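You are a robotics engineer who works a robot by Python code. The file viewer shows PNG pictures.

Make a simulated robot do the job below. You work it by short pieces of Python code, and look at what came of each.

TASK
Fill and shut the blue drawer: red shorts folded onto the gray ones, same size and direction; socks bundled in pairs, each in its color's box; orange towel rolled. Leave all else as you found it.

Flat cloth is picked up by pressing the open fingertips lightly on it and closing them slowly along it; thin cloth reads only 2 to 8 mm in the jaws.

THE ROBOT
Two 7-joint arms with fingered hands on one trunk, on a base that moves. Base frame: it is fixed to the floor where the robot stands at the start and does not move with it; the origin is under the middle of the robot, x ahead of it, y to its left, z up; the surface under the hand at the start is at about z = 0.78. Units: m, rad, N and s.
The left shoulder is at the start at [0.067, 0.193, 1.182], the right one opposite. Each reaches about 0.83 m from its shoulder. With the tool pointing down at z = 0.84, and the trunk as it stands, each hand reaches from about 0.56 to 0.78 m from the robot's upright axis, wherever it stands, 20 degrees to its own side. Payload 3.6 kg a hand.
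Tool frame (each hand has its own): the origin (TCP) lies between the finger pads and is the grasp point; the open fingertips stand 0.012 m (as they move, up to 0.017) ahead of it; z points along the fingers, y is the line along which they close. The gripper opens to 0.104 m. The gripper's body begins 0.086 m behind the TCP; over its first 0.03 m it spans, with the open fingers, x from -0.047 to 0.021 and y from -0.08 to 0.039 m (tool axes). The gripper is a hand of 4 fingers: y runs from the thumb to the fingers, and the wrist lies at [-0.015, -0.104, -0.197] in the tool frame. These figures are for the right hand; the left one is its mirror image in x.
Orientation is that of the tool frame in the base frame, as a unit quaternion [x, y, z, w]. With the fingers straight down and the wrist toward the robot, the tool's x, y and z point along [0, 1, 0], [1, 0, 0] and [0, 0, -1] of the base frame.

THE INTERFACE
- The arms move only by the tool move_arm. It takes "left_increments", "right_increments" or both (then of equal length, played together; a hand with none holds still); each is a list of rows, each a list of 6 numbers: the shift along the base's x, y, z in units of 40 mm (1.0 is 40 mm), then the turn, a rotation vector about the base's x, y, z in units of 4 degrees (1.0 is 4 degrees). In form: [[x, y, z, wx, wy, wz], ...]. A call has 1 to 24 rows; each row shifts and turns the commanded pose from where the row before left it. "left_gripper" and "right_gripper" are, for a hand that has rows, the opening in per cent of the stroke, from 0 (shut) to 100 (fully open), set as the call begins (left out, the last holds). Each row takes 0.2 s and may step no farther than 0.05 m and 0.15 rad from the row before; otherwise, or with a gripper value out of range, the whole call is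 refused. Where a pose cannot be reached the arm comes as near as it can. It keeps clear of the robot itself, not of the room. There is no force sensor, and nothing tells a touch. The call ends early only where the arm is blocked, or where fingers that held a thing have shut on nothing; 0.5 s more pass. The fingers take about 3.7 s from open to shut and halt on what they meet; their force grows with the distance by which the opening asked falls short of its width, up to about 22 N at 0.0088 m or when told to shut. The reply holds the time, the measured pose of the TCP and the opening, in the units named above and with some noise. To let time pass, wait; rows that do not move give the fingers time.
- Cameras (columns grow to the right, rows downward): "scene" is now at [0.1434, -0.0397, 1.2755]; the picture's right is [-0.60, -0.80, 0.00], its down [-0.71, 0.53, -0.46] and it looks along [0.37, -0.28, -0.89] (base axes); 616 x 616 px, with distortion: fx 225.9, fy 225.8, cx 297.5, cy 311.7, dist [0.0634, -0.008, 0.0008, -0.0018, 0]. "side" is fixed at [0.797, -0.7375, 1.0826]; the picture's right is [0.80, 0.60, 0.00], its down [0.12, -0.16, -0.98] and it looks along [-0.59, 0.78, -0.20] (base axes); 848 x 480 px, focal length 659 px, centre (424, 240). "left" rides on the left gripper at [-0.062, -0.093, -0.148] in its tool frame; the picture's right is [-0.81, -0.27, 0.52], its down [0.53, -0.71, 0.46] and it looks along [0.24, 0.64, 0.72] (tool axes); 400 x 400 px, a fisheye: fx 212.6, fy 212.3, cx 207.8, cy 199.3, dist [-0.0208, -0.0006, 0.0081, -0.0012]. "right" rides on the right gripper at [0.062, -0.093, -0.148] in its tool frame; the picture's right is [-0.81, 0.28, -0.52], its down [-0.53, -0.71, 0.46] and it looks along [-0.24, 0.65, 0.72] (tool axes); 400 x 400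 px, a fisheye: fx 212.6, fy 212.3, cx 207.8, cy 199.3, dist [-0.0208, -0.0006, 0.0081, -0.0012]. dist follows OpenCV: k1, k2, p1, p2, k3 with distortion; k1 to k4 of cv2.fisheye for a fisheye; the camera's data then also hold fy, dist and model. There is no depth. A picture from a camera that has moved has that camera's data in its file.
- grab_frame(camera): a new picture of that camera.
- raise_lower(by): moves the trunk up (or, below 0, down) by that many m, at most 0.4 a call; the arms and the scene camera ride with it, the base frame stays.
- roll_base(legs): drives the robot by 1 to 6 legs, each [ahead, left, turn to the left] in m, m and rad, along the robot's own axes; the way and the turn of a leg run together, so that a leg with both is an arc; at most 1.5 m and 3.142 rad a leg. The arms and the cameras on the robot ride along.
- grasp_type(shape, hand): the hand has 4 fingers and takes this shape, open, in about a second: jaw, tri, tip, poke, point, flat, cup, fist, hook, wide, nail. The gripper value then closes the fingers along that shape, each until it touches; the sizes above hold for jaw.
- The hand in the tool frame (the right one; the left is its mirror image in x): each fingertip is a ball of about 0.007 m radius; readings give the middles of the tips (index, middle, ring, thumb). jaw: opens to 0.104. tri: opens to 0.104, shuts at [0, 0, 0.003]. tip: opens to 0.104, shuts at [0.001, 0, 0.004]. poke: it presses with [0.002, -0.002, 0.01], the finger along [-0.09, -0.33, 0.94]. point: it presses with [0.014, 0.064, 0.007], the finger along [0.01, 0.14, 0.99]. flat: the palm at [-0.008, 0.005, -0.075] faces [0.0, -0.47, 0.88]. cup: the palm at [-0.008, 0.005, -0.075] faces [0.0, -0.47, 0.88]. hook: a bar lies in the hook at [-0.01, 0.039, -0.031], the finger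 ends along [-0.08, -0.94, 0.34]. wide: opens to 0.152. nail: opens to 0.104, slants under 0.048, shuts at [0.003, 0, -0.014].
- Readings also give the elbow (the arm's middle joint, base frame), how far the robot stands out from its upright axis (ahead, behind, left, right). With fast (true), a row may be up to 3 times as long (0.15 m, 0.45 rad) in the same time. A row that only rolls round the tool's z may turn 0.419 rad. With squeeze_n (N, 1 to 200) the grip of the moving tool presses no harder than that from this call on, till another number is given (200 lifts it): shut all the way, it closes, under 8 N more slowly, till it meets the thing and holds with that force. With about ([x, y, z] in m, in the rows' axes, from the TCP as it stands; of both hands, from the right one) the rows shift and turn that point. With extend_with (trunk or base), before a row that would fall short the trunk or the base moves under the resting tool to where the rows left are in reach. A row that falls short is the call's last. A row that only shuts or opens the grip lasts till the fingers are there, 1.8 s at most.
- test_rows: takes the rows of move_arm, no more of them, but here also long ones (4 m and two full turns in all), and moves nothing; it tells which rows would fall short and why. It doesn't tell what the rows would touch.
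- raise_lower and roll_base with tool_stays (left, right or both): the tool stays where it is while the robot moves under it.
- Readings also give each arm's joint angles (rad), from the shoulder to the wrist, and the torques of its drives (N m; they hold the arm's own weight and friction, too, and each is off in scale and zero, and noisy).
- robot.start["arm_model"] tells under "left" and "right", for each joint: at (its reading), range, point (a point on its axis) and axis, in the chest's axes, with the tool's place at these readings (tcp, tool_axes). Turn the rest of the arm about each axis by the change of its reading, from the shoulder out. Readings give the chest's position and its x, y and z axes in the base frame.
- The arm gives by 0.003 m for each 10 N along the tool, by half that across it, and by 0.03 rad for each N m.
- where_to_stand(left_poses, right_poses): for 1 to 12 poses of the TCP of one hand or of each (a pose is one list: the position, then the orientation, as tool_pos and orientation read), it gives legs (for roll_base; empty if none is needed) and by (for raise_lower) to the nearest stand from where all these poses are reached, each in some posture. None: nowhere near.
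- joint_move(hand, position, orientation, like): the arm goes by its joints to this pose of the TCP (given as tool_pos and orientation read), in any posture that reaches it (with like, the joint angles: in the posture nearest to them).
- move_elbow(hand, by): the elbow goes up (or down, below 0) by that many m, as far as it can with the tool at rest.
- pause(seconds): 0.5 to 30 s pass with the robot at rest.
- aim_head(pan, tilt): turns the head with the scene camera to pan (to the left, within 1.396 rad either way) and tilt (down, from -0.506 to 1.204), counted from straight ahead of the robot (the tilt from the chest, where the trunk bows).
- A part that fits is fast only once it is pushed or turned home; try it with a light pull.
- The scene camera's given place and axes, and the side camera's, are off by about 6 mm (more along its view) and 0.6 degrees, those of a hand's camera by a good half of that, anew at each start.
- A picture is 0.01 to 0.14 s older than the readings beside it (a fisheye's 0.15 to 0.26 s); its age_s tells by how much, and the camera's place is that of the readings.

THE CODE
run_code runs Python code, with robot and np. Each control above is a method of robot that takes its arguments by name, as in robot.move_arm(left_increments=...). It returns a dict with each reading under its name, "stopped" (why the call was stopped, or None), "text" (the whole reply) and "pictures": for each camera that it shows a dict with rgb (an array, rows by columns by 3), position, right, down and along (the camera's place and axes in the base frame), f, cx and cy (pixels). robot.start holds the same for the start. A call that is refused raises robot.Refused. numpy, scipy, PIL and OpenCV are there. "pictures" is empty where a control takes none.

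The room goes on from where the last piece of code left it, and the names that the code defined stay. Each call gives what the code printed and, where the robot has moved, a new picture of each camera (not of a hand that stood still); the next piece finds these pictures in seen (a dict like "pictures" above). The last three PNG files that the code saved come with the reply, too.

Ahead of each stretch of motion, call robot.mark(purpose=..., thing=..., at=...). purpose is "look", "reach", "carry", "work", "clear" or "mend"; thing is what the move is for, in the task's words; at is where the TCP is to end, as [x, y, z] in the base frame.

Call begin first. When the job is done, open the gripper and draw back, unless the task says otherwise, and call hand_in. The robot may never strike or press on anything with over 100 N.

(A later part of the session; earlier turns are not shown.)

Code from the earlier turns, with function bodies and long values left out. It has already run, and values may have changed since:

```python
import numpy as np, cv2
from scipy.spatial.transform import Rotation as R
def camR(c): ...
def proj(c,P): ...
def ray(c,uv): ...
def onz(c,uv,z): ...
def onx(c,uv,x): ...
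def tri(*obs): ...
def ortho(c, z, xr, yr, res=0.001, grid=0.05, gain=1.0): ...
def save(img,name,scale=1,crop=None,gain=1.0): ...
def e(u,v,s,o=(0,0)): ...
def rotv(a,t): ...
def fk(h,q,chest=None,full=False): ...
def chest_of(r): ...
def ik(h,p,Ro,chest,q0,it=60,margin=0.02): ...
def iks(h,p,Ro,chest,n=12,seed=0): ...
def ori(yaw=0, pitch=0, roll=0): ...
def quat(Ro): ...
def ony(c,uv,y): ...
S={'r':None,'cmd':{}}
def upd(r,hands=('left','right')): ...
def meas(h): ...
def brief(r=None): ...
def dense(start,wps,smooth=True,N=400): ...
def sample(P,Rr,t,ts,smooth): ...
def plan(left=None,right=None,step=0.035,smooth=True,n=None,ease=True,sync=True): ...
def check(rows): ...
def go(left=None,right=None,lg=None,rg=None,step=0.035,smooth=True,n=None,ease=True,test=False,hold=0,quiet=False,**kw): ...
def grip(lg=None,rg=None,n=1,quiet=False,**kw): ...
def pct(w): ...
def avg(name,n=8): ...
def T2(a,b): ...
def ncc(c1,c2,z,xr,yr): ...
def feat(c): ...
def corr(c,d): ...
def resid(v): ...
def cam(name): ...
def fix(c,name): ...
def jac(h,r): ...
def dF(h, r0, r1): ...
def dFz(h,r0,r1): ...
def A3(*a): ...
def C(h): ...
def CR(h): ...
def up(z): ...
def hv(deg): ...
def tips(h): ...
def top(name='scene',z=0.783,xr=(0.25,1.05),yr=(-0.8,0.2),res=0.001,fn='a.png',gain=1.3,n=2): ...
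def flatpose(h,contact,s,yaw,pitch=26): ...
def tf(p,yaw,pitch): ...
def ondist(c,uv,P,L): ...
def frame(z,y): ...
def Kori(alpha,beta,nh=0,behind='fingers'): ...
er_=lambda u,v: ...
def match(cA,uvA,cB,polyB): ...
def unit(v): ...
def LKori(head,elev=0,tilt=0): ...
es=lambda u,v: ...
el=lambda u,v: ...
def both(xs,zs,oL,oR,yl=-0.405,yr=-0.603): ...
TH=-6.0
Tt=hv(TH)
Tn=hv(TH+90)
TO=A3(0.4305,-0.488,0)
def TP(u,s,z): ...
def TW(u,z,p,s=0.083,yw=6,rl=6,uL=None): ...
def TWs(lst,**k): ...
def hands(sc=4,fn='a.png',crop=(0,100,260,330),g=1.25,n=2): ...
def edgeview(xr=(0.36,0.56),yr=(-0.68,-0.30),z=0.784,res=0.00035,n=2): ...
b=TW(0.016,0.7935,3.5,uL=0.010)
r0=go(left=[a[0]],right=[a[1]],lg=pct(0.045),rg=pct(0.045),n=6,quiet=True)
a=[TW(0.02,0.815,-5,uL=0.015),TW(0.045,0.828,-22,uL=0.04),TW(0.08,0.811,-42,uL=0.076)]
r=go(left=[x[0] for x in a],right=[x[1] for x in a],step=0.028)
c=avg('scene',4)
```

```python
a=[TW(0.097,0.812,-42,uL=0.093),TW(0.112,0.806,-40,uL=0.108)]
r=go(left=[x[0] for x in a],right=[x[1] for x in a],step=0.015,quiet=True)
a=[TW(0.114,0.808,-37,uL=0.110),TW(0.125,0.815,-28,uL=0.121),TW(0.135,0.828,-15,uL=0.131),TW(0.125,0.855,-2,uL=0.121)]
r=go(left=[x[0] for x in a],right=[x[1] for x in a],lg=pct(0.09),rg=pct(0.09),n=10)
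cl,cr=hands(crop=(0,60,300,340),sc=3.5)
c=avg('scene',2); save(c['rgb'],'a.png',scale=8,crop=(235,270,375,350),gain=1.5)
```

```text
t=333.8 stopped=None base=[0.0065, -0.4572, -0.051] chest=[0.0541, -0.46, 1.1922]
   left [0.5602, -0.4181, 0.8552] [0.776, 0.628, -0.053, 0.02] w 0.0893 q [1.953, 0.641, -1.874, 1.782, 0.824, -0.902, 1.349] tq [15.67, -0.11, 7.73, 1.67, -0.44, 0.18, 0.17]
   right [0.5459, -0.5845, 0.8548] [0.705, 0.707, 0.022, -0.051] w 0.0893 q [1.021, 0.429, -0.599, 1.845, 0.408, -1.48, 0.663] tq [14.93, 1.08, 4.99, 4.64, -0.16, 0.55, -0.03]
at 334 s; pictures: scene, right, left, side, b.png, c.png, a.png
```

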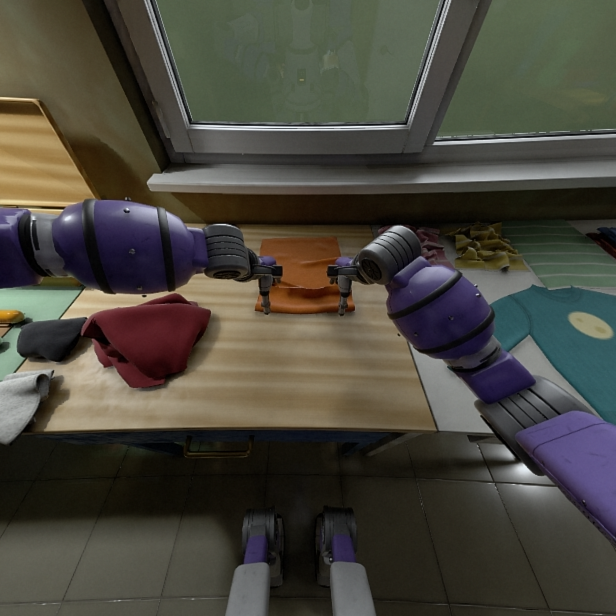

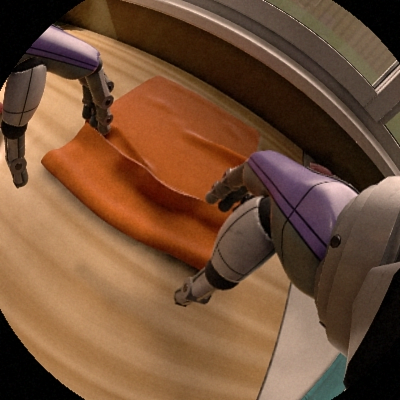

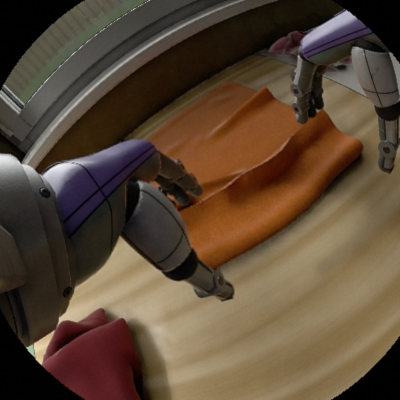

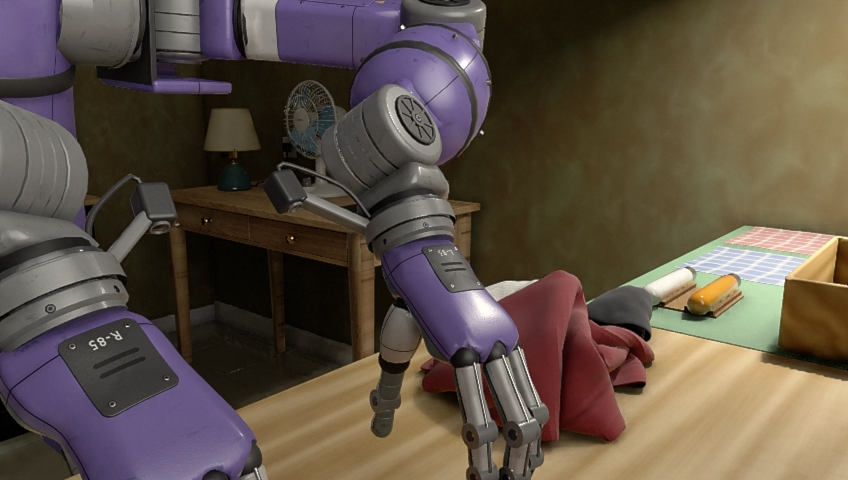

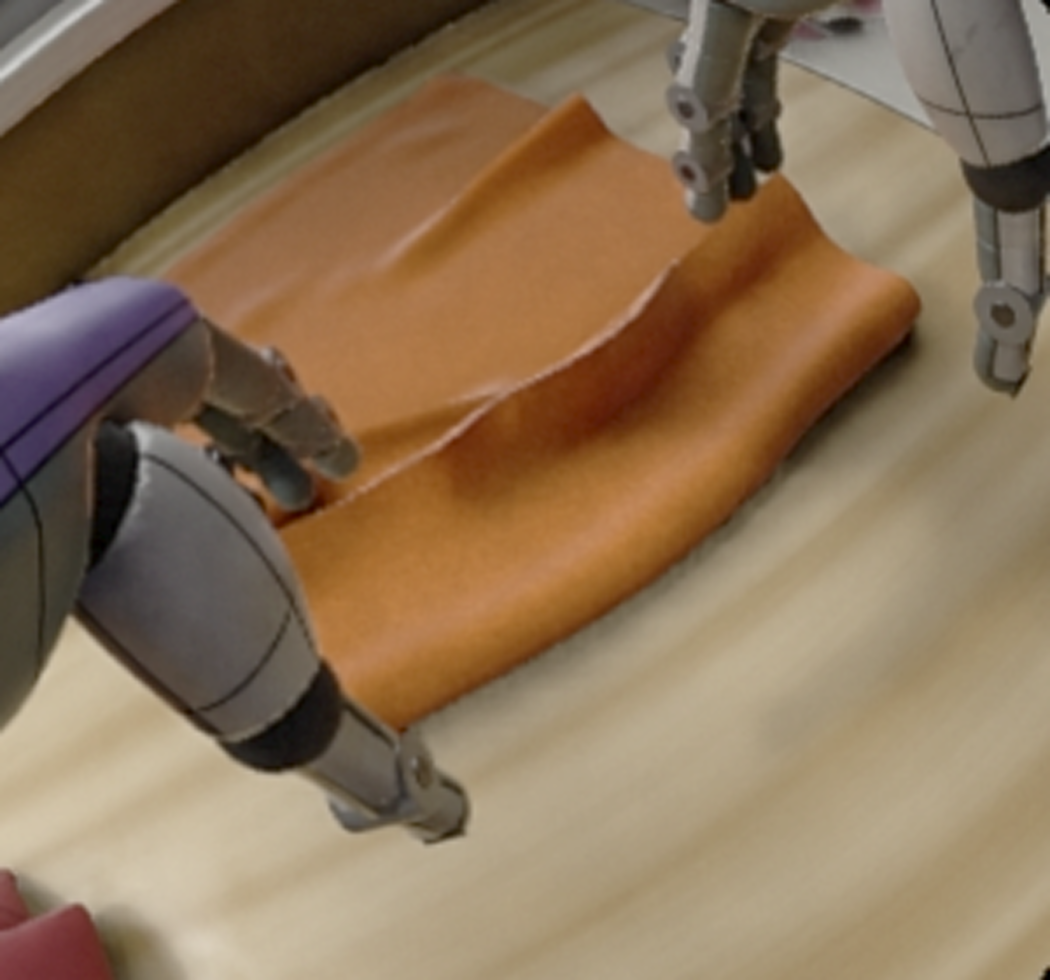

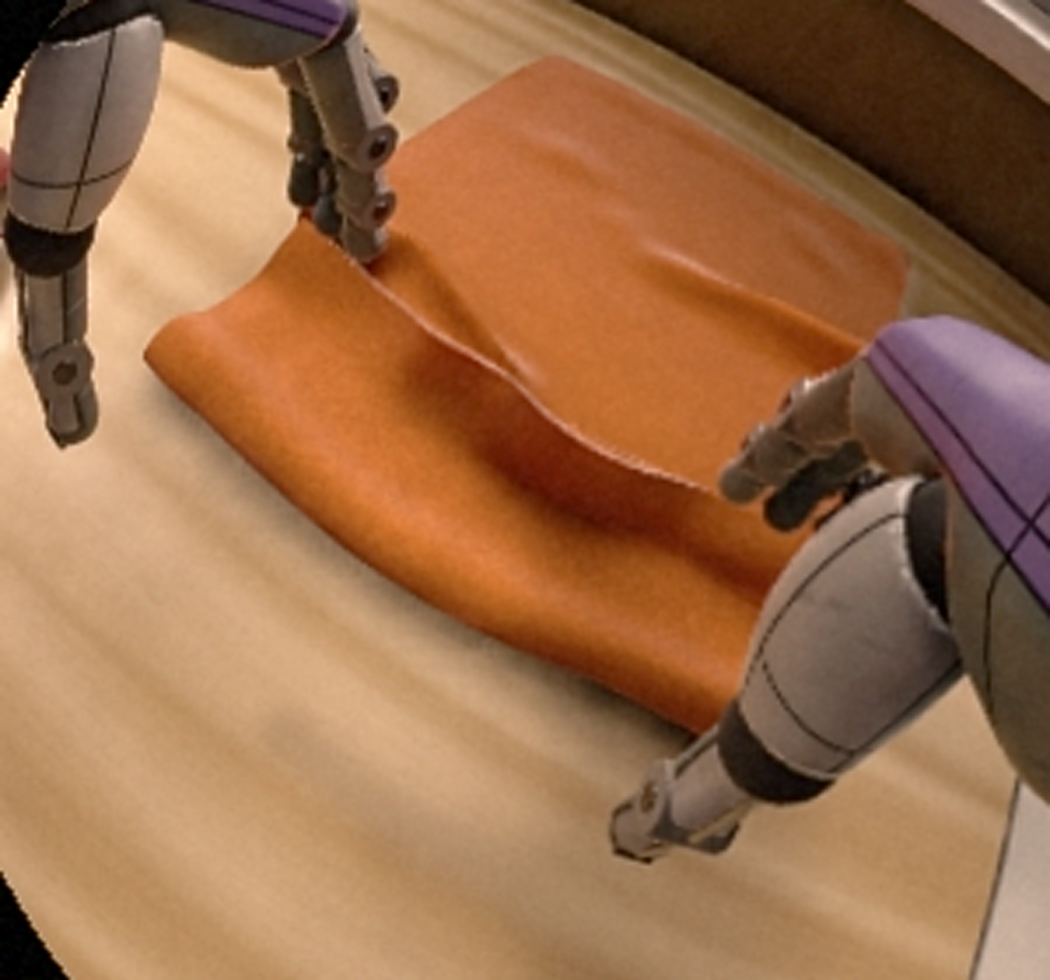

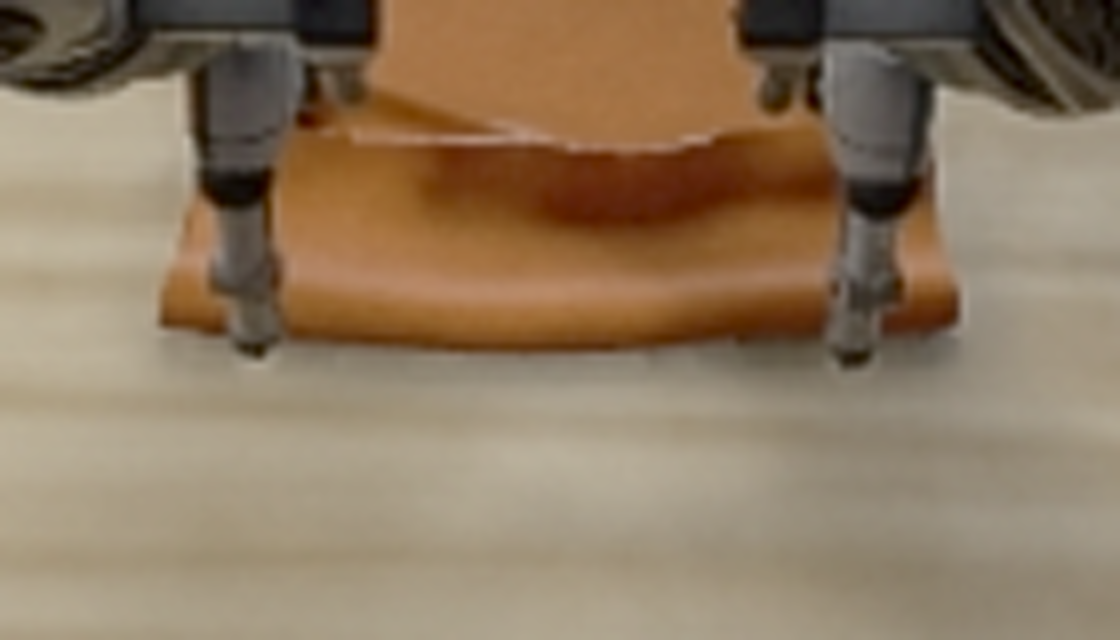

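```python
r=robot.pause(seconds=1.5); S['r']=r
cl,cr=edgeview(xr=(0.48,0.72),yr=(-0.68,-0.32),z=0.79,res=0.0004)
save(cl['rgb'][60:340,100:400],'a.png',scale=3.5,gain=1.45); save(cr['rgb'][60:340,0:300],'c.png',scale=3.5,gain=1.25)
```

```text
at 335 s; pictures: scene, side, b.png, a.png, c.png
```

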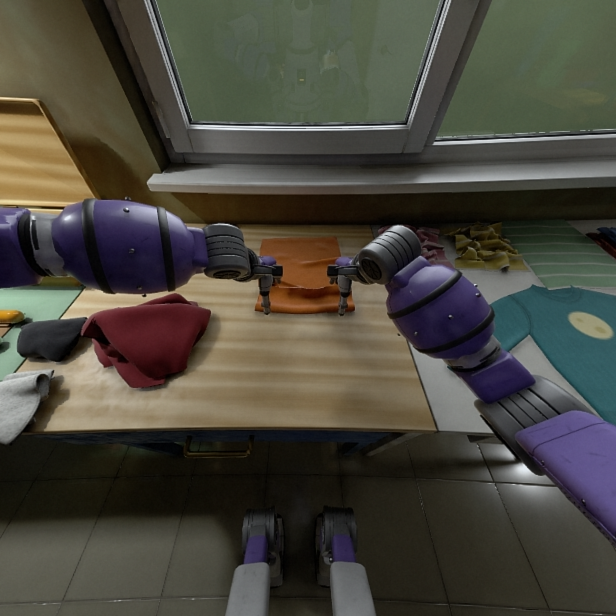

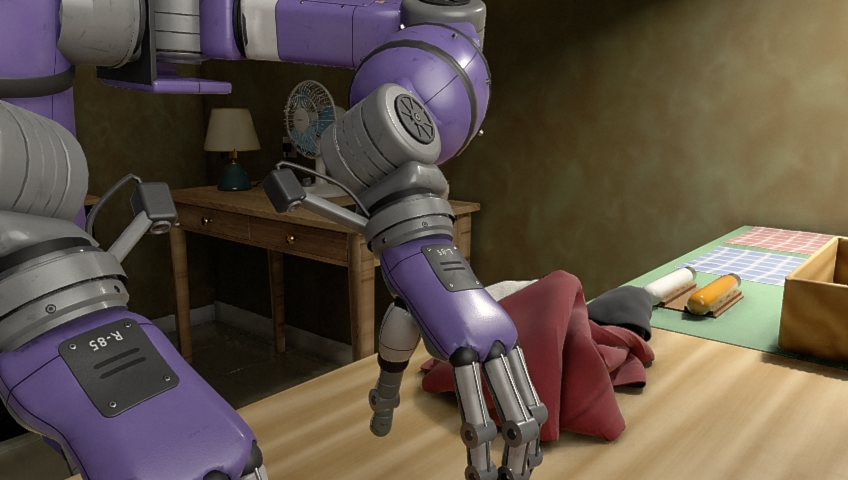

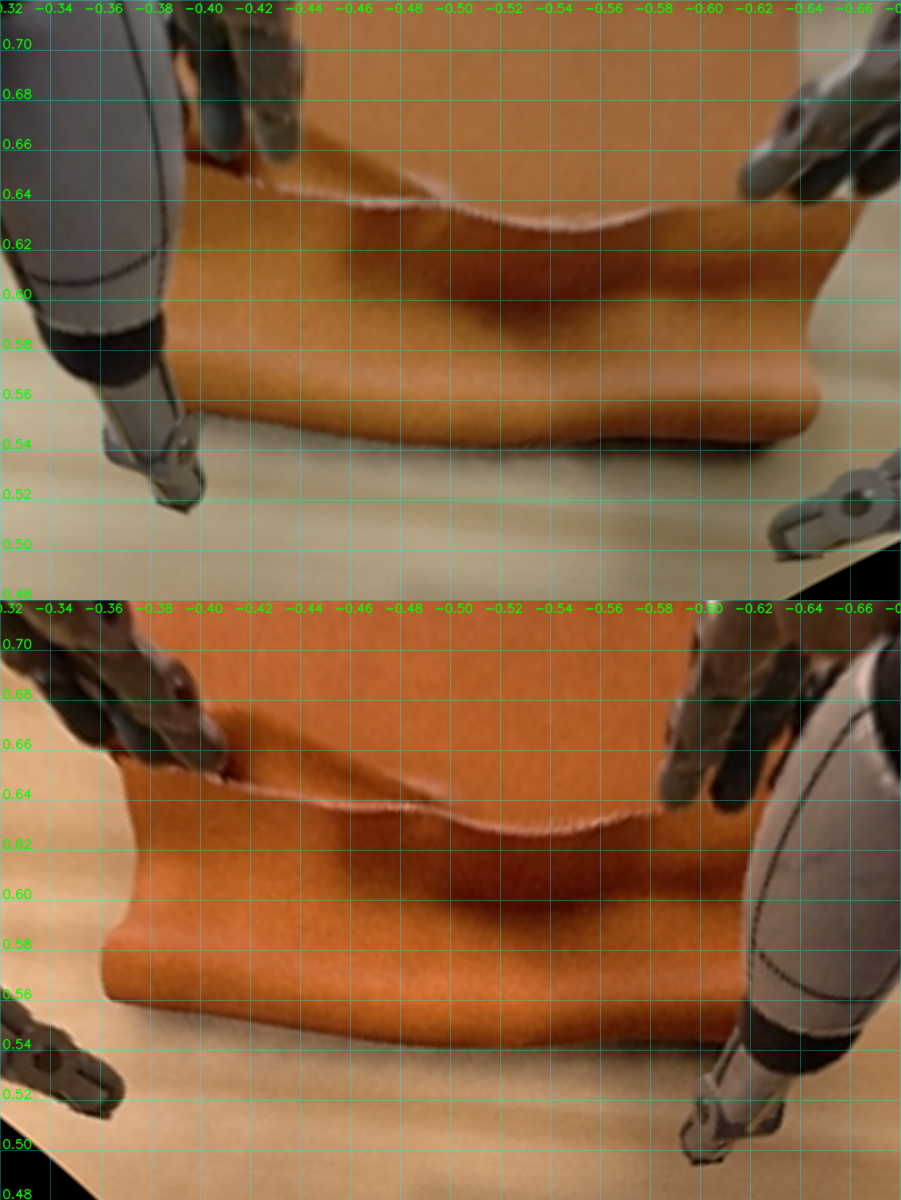

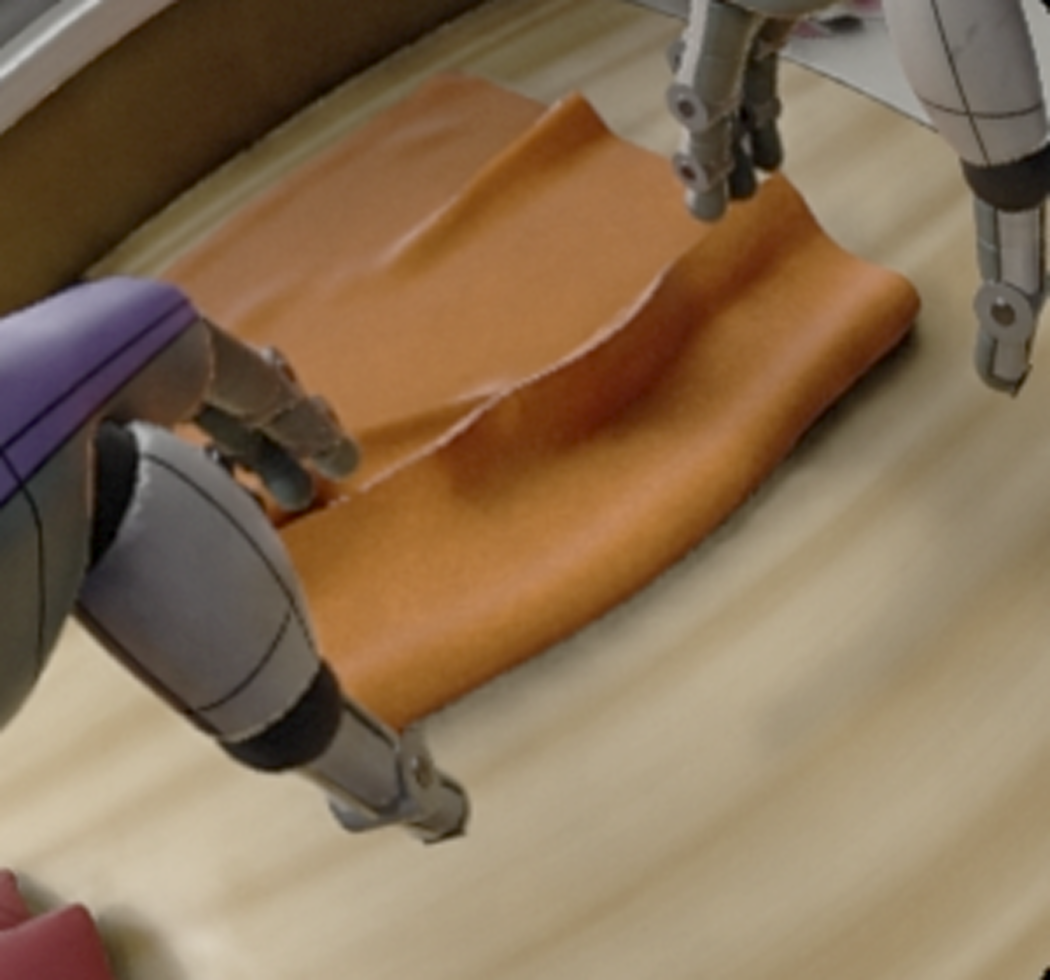

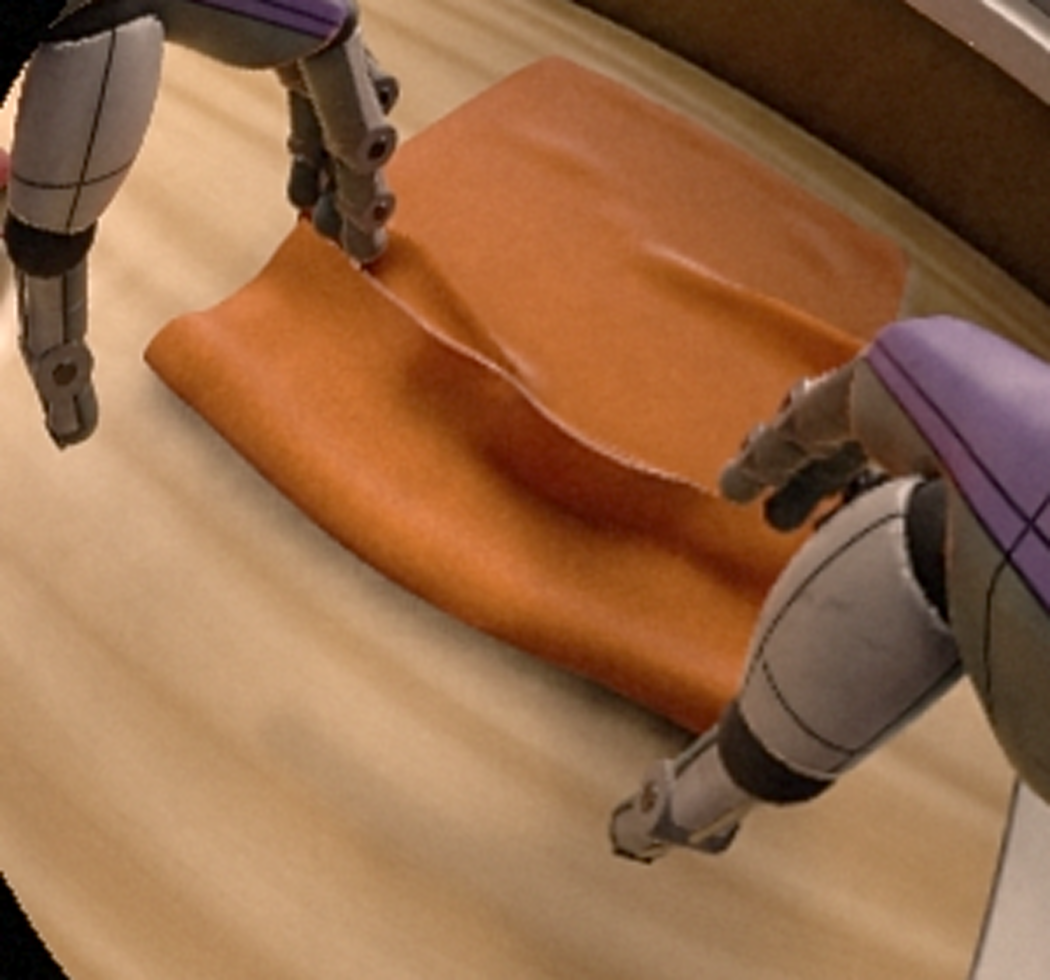

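```python
def tipT(h,i=1): return np.array(S['r'][h+'_fingertips'])[i]
def TF(uL,uR,z,p,i=1,s=0.083,yw=6,rl=6):
    # poses that put fingertip i (1 middle, 3 thumb) at u and height z
    out=[]
    for h,u,sg in (('left',uL,1),('right',uR,-1)):
        Ro=ori(TH-sg*yw,p,-sg*rl); d=Ro@tipT(h,i); out.append((TP(u-d@Tt,sg*s,z-d[2]),Ro))
    return out
def go2(ws,**k): return go(left=[w[0] for w in ws],right=[w[1] for w in ws],**k)
def uv(x,y): d=A3(x,y,0)-TO; return round(d@Tt,4),round(d@Tn,4)
print(uv(0.645,-0.42),uv(0.63,-0.59),uv(0.553,-0.41),uv(0.543,-0.58),tipT('left'),tipT('right'))
robot.mark(purpose='work',thing='orange towel, roll',at=TP(0.085,0,0.81).tolist())
r0=S['r']
r=go2([TF(0.194,0.194,0.82,-13),TF(0.194,0.194,0.7945,-14)],step=0.014,quiet=True)
print(dFz('left',r0,r),dFz('right',r0,r))
r=go2([TF(0.135,0.135,0.7945,-14)],step=0.012,quiet=True)
cl,cr=hands(crop=(0,60,300,340),sc=3.5)
```

```text
(np.float64(0.2062), np.float64(0.09)) (np.float64(0.2091), np.float64(-0.0806)) (np.float64(0.1137), np.float64(0.0904)) (np.float64(0.1215), np.float64(-0.0797)) [0.0109 0.0532 0.0046] [-0.0111  0.0521  0.0037]
-0.4 0.5
at 338 s; pictures: scene, right, left, side, b.png, c.png
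```

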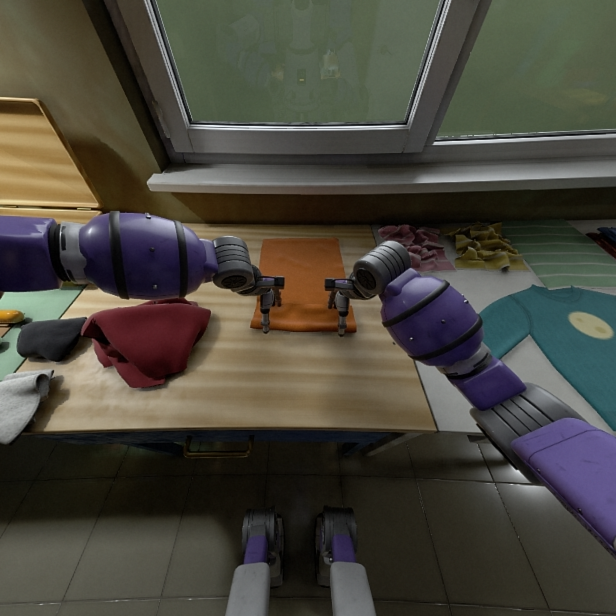

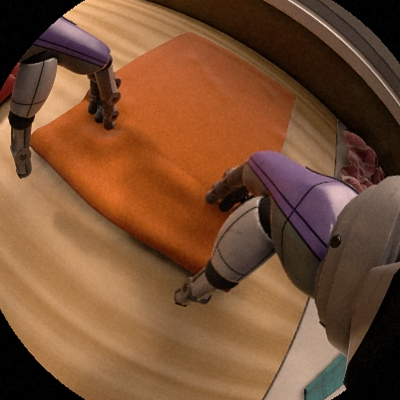

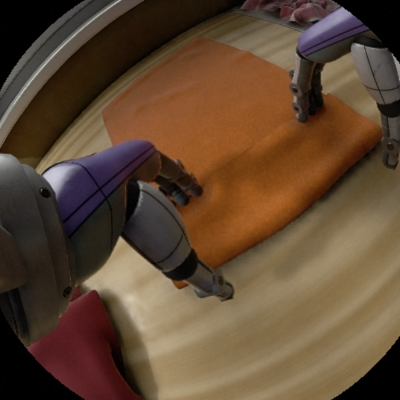

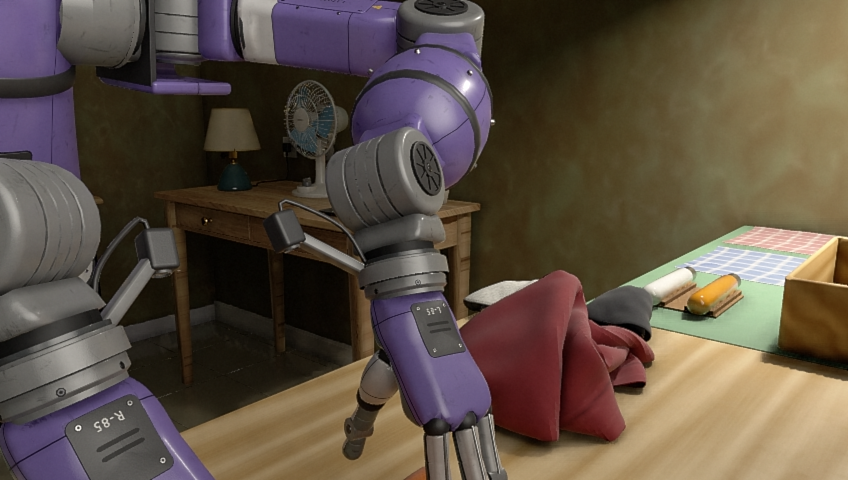

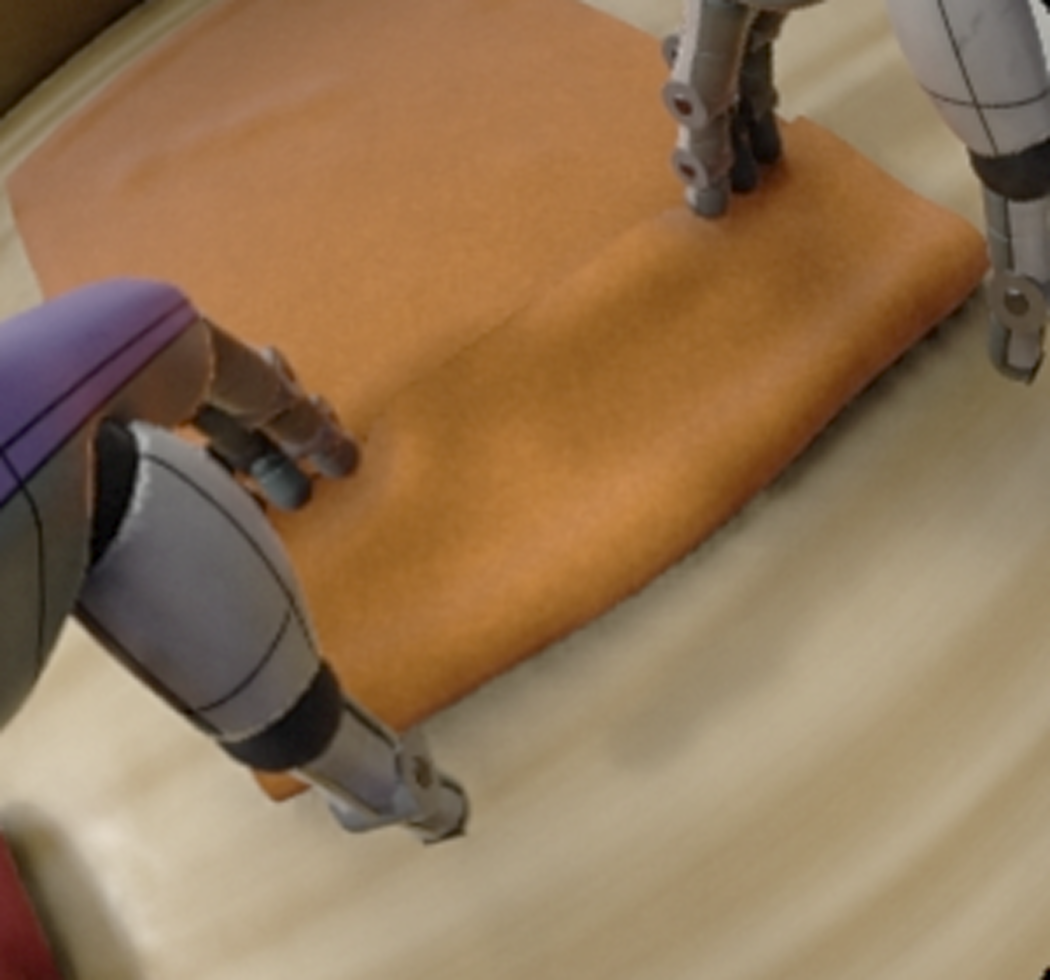

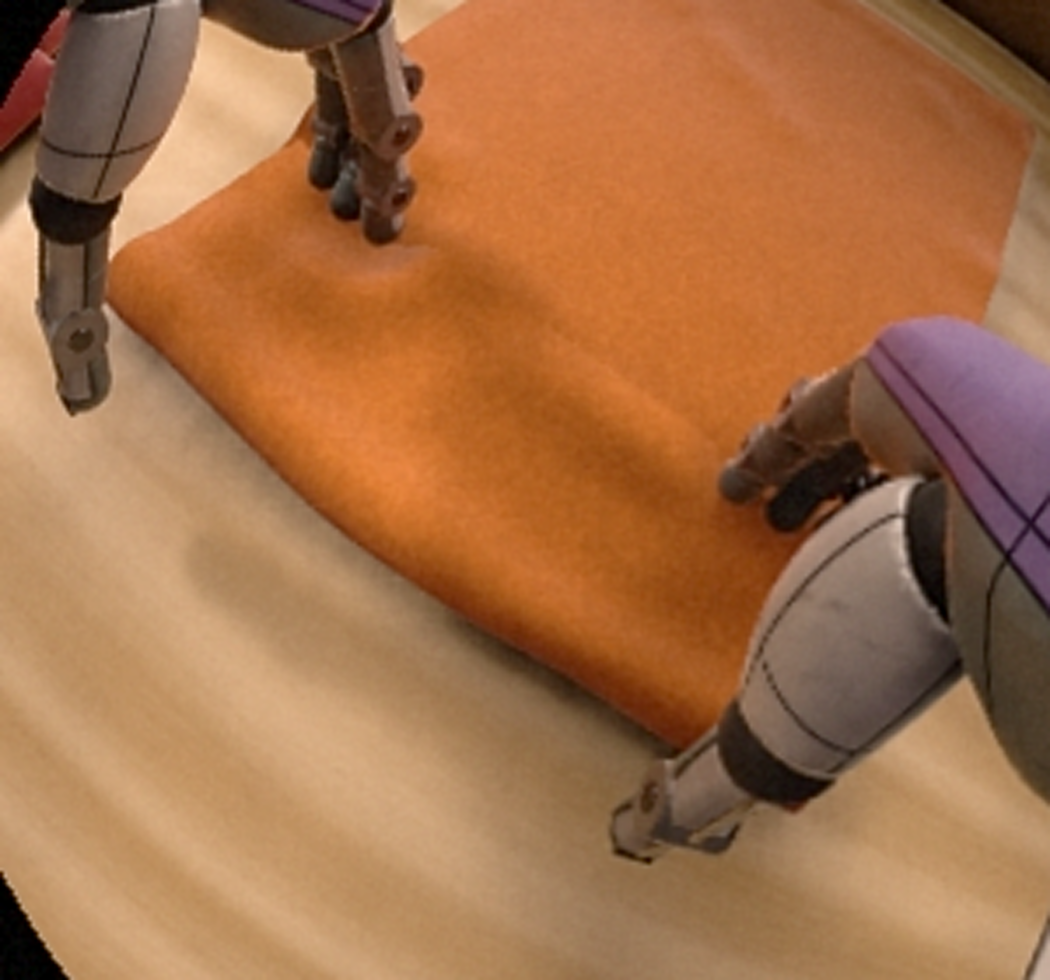

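```python
cl,cr=edgeview(xr=(0.44,0.62),yr=(-0.68,-0.32),z=0.79,res=0.0004,n=3)
save(cl['rgb'],'a.png',scale=9,crop=(290,70,400,180),gain=1.45); save(cr['rgb'],'c.png',scale=9,crop=(10,80,130,190),gain=1.25)
print(tips('left'),tips('right'))
```

```text
[[ 0.5717 -0.432   0.7973]
 [ 0.5768 -0.4136  0.7957]
 [ 0.58   -0.4     0.7967]
 [ 0.4741 -0.4024  0.8229]] [[ 0.5559 -0.5725  0.7966]
 [ 0.5559 -0.5896  0.7947]
 [ 0.5574 -0.6063  0.7961]
 [ 0.4543 -0.5812  0.8221]]
at 338 s; pictures: b.png, a.png, c.png
```

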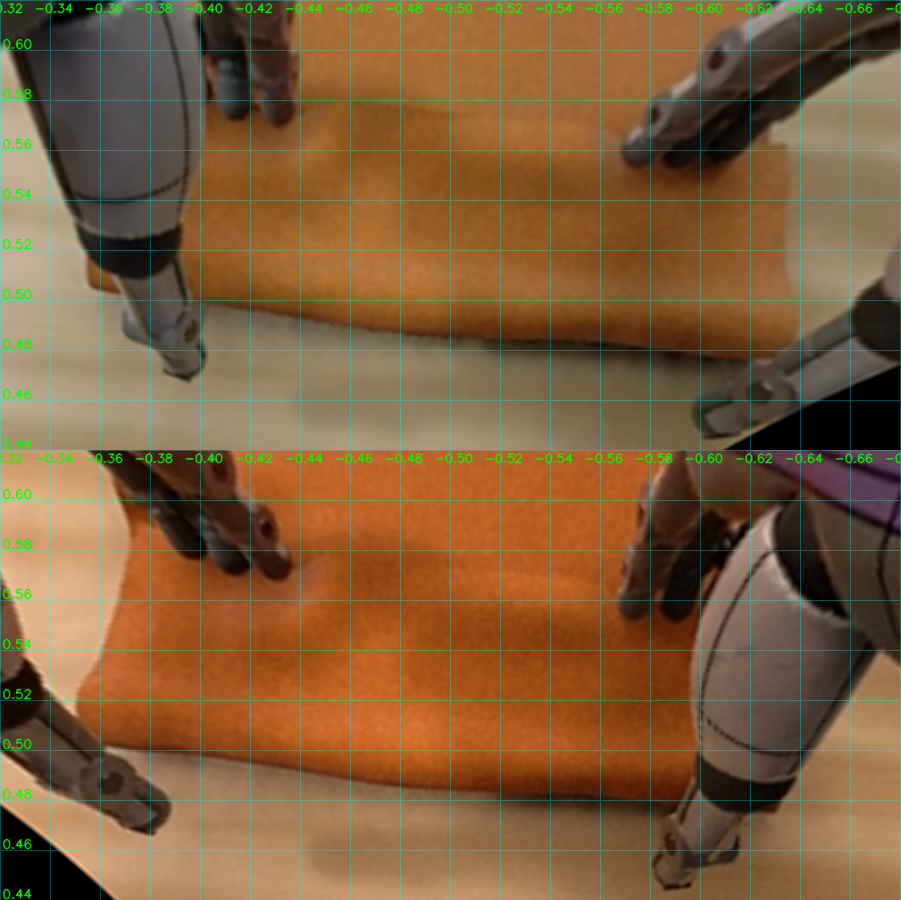

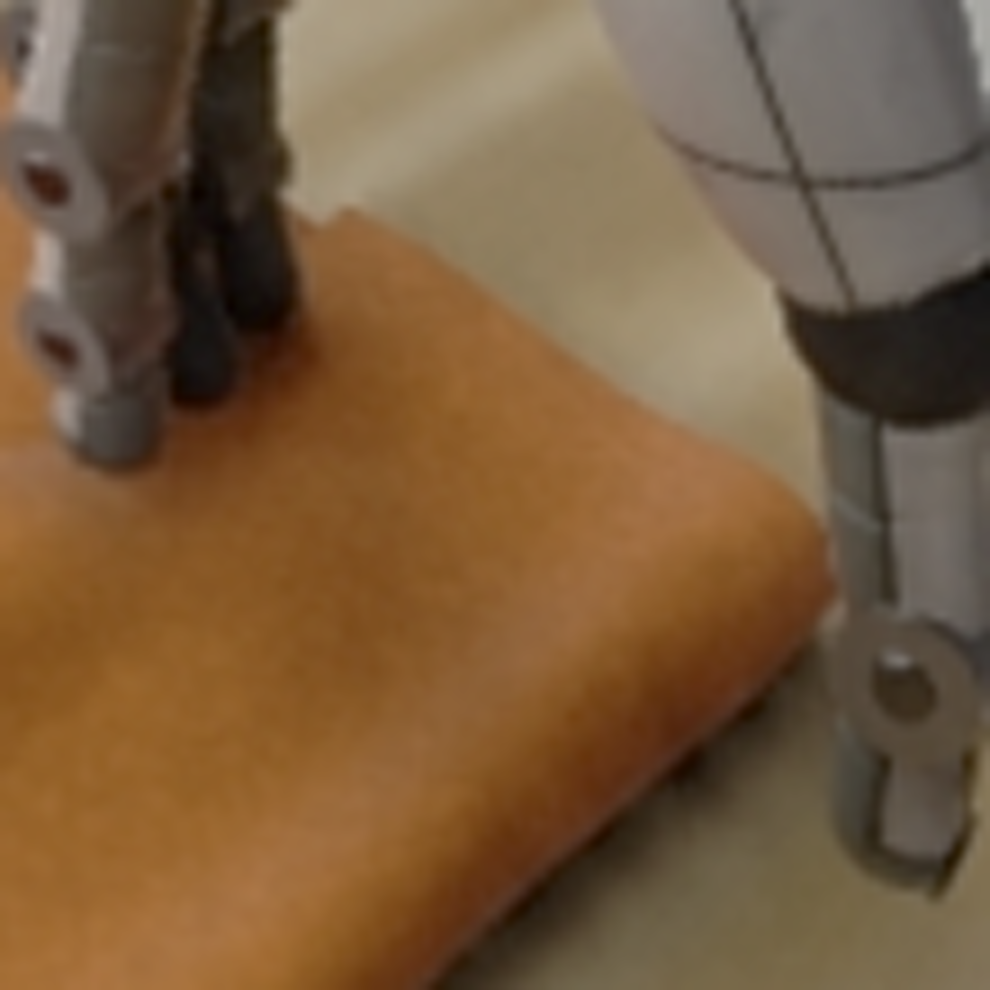

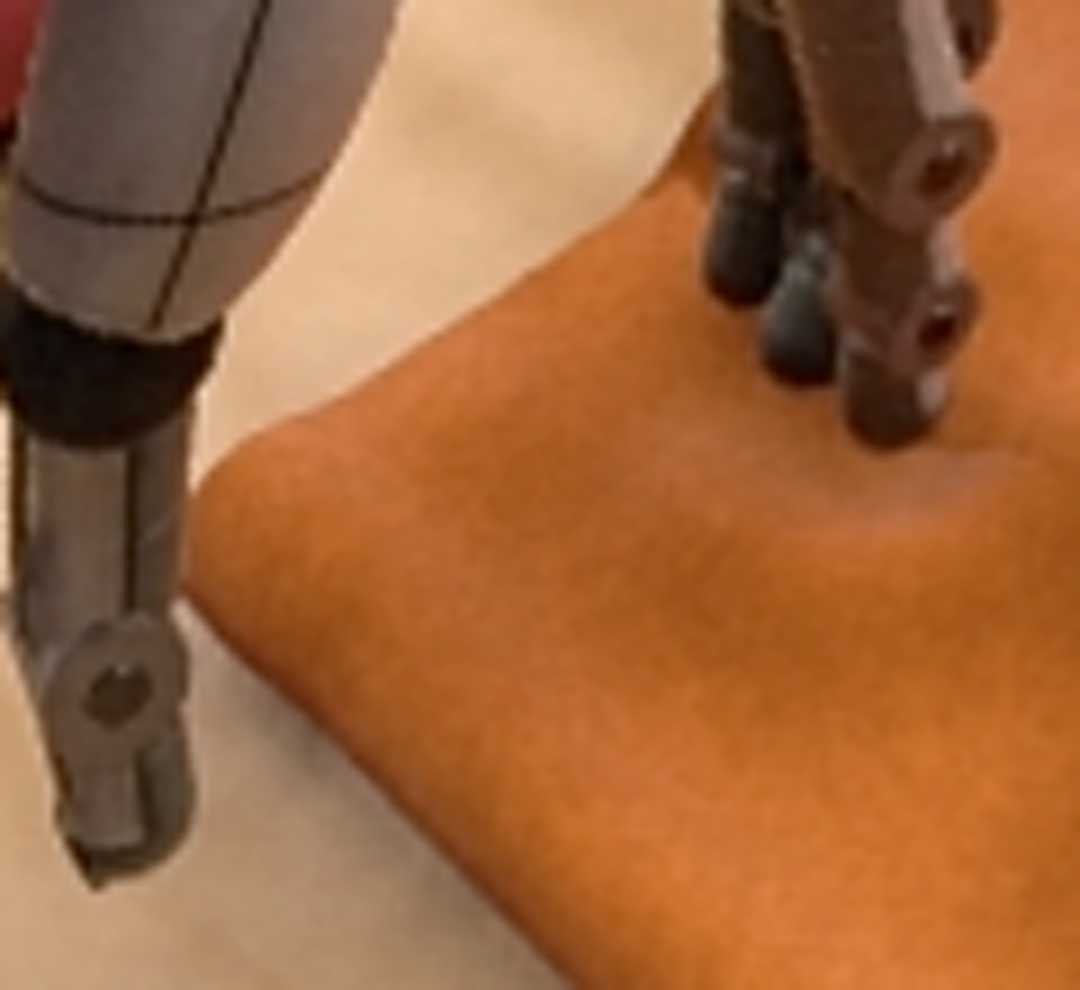

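```python
def TG(w,uf,zf,zt=None,p=None,s=0.083,yw=6,rl=6,duL=0.0):
    # opening w; middle fingertip at u=uf, z=zf; thumb tip at height zt (or pitch p)
    out=[]
    for h,sg in (('left',1),('right',-1)):
        m=A3(sg*0.011,w/2+0.0075,0.0042); th=A3(0,-w/2-0.0075,0.003)
        pp=p
        if pp is None:
            ps=np.arange(-60,40,0.25); pp=ps[np.argmin([abs(-(ori(0,q,-sg*rl)@(m-th))[2]-(zt-zf)) for q in ps])]
        Ro=ori(TH-sg*yw,pp,-sg*rl); d=Ro@m; out.append((TP(uf+(duL if sg>0 else 0)-d@Tt,sg*s,zf-d[2]),Ro))
    return out
def gorows(ws,**k):
    # one row for each pair of poses
    a={}
    for j,h in enumerate(('left','right')):
        p,Ro=S['cmd'][h]; rows=[]
        for w in ws:
            rows.append(list((w[j][0]-p)/0.04)+list(np.degrees(R.from_matrix(w[j][1]@Ro.T).as_rotvec())/4)); p,Ro=w[j]
        a[h+'_increments']=np.round(rows,5).tolist(); S['cmd'][h]=(p,Ro)
    r=robot.move_arm(**a,**k); S['r']=r
    if r['stopped'] or any('out of reach' in k_ for k_ in r): print('STOPPED',r['stopped'],[k_ for k_ in r if 'out of reach' in k_]); upd(r)
    return r
ws=[]
for k in range(1,11):
    w=0.09-0.0055*k; zt=np.interp(k,[0,3,10],[0.822,0.802,0.804]); ws.append(TG(w,0.135,0.7945,zt))
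r=gorows(ws,left_gripper=pct(0.035),right_gripper=pct(0.035),squeeze_n=8)
print(tips('left'),tips('right'))
cl,cr=hands(crop=(0,60,300,340),sc=3.5)
```

```text
STOPPED stopped in row 8 (left hand): the held thing left the tool; the commanded pose is now the measured one []
[[ 0.5636 -0.4273  0.7974]
 [ 0.5672 -0.4114  0.7954]
 [ 0.5709 -0.3948  0.7979]
 [ 0.5169 -0.4113  0.8026]] [[ 0.5478 -0.5748  0.7983]
 [ 0.5487 -0.5918  0.7969]
 [ 0.5501 -0.6096  0.7987]
 [ 0.5    -0.582   0.8037]]
at 340 s; pictures: scene, right, left, side, b.png, c.png
```

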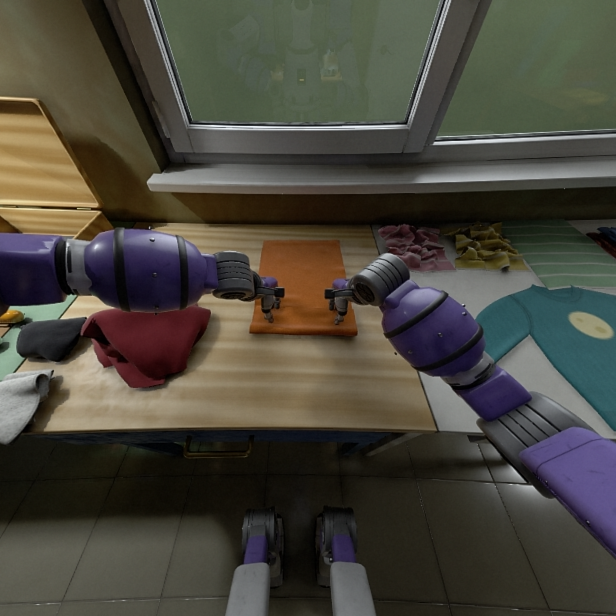

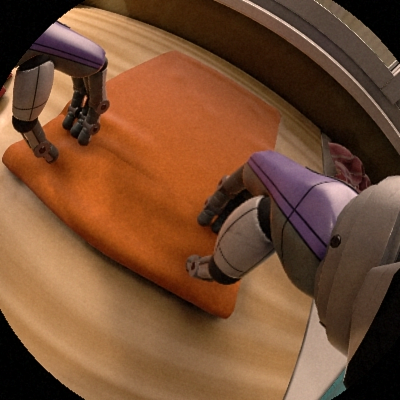

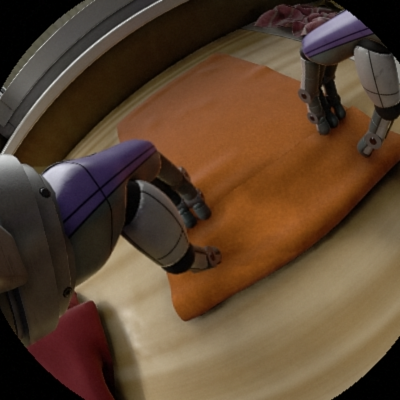

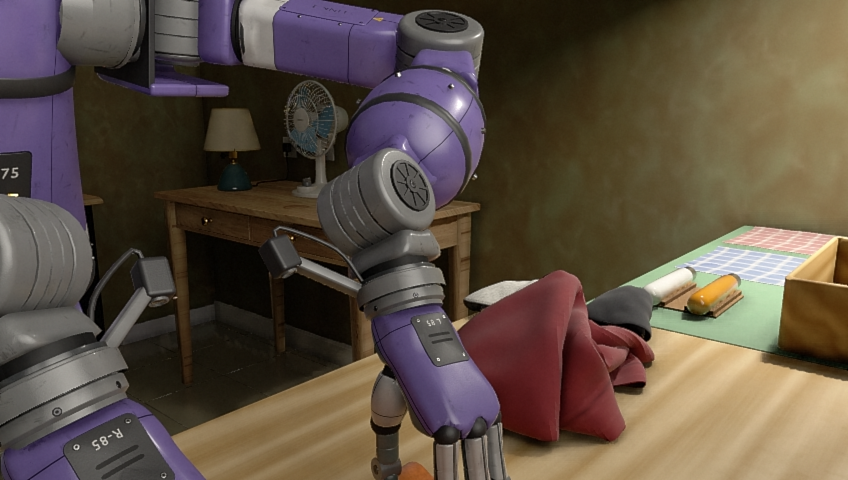

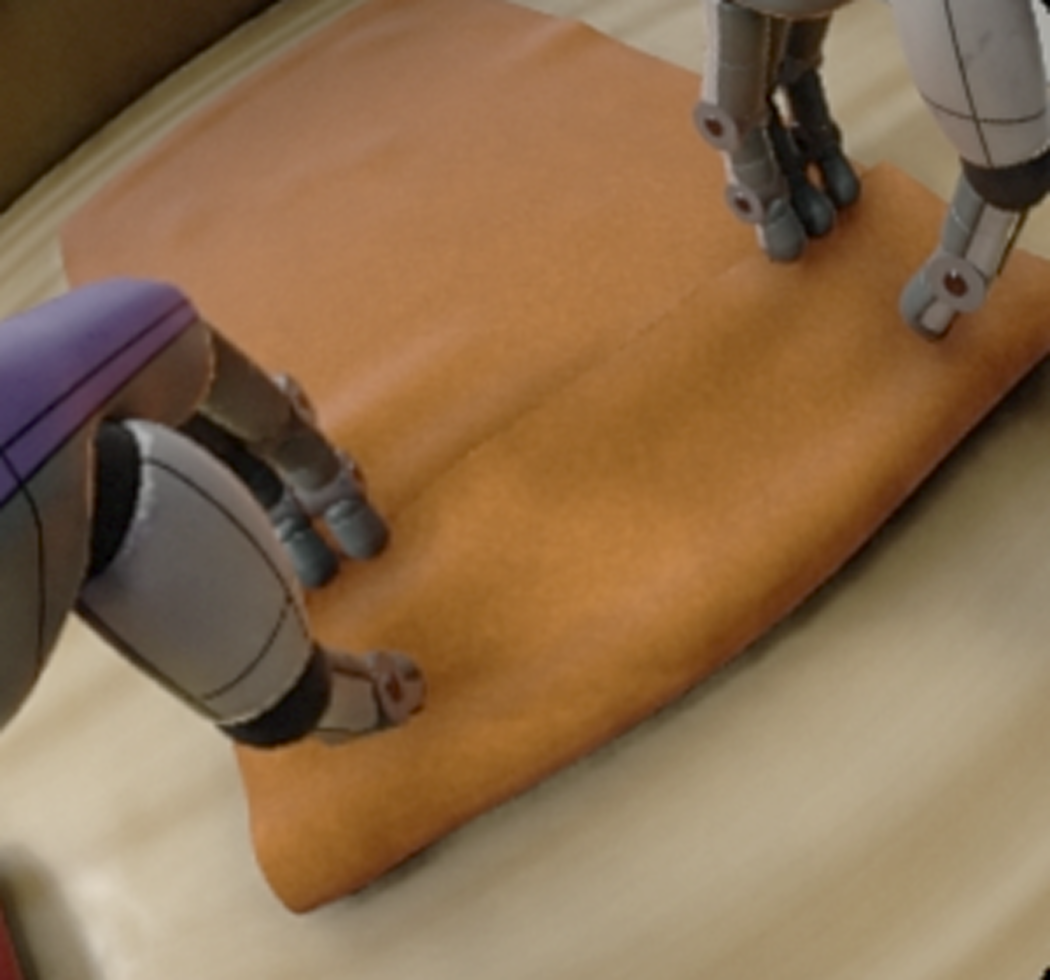

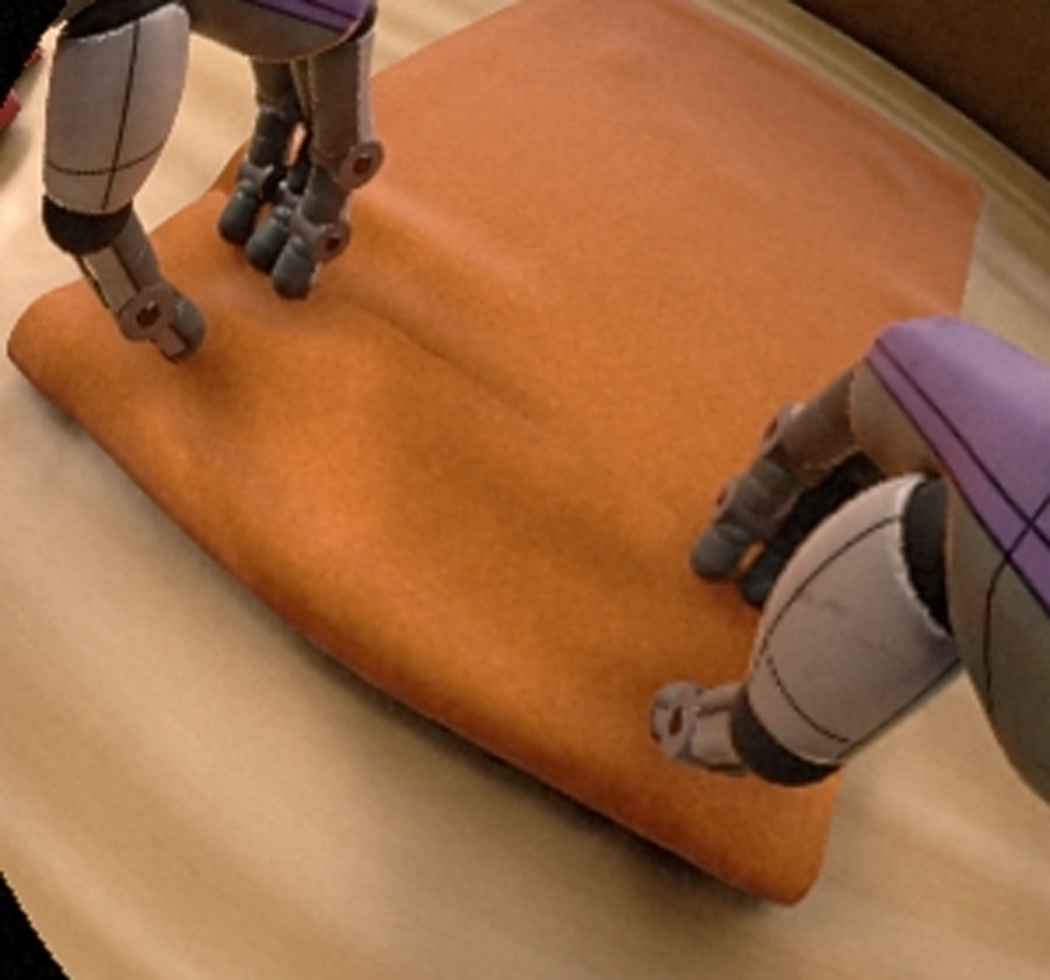

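```python
r0=S['r']
r=go2([TG(0.035,0.135,0.806,0.811),TG(0.035,0.158,0.802,0.806),TG(0.035,0.159,0.7908,0.7938)],step=0.012,quiet=True)
print(dFz('left',r0,r),dFz('right',r0,r),tips('left'),tips('right'))
ws=[TG(min(0.104,0.035+0.0085*k),0.159-0.0006*k,0.7908,0.7938) for k in range(1,10)]
r=gorows(ws,left_gripper=100,right_gripper=100)
print(dFz('left',r0,r),dFz('right',r0,r),tips('left'),tips('right'))
cl,cr=hands(crop=(0,60,300,340),sc=3.5)
```

```text
1.2 0.1 [[ 0.5937 -0.4307  0.7936]
 [ 0.5975 -0.4148  0.7916]
 [ 0.6008 -0.3981  0.794 ]
 [ 0.5463 -0.4148  0.7949]] [[ 0.5777 -0.5773  0.794 ]
 [ 0.5783 -0.5947  0.7915]
 [ 0.5797 -0.612   0.7946]
 [ 0.5296 -0.5839  0.7948]]
1.7 0.2 [[ 0.5869 -0.4336  0.7936]
 [ 0.5923 -0.4166  0.7913]
 [ 0.5963 -0.4016  0.794 ]
 [ 0.4746 -0.4036  0.7956]] [[ 0.5711 -0.5737  0.7936]
 [ 0.5749 -0.5913  0.7912]
 [ 0.5736 -0.6083  0.7937]
 [ 0.4548 -0.5806  0.7962]]
at 345 s; pictures: scene, right, left, side, b.png, c.png
```

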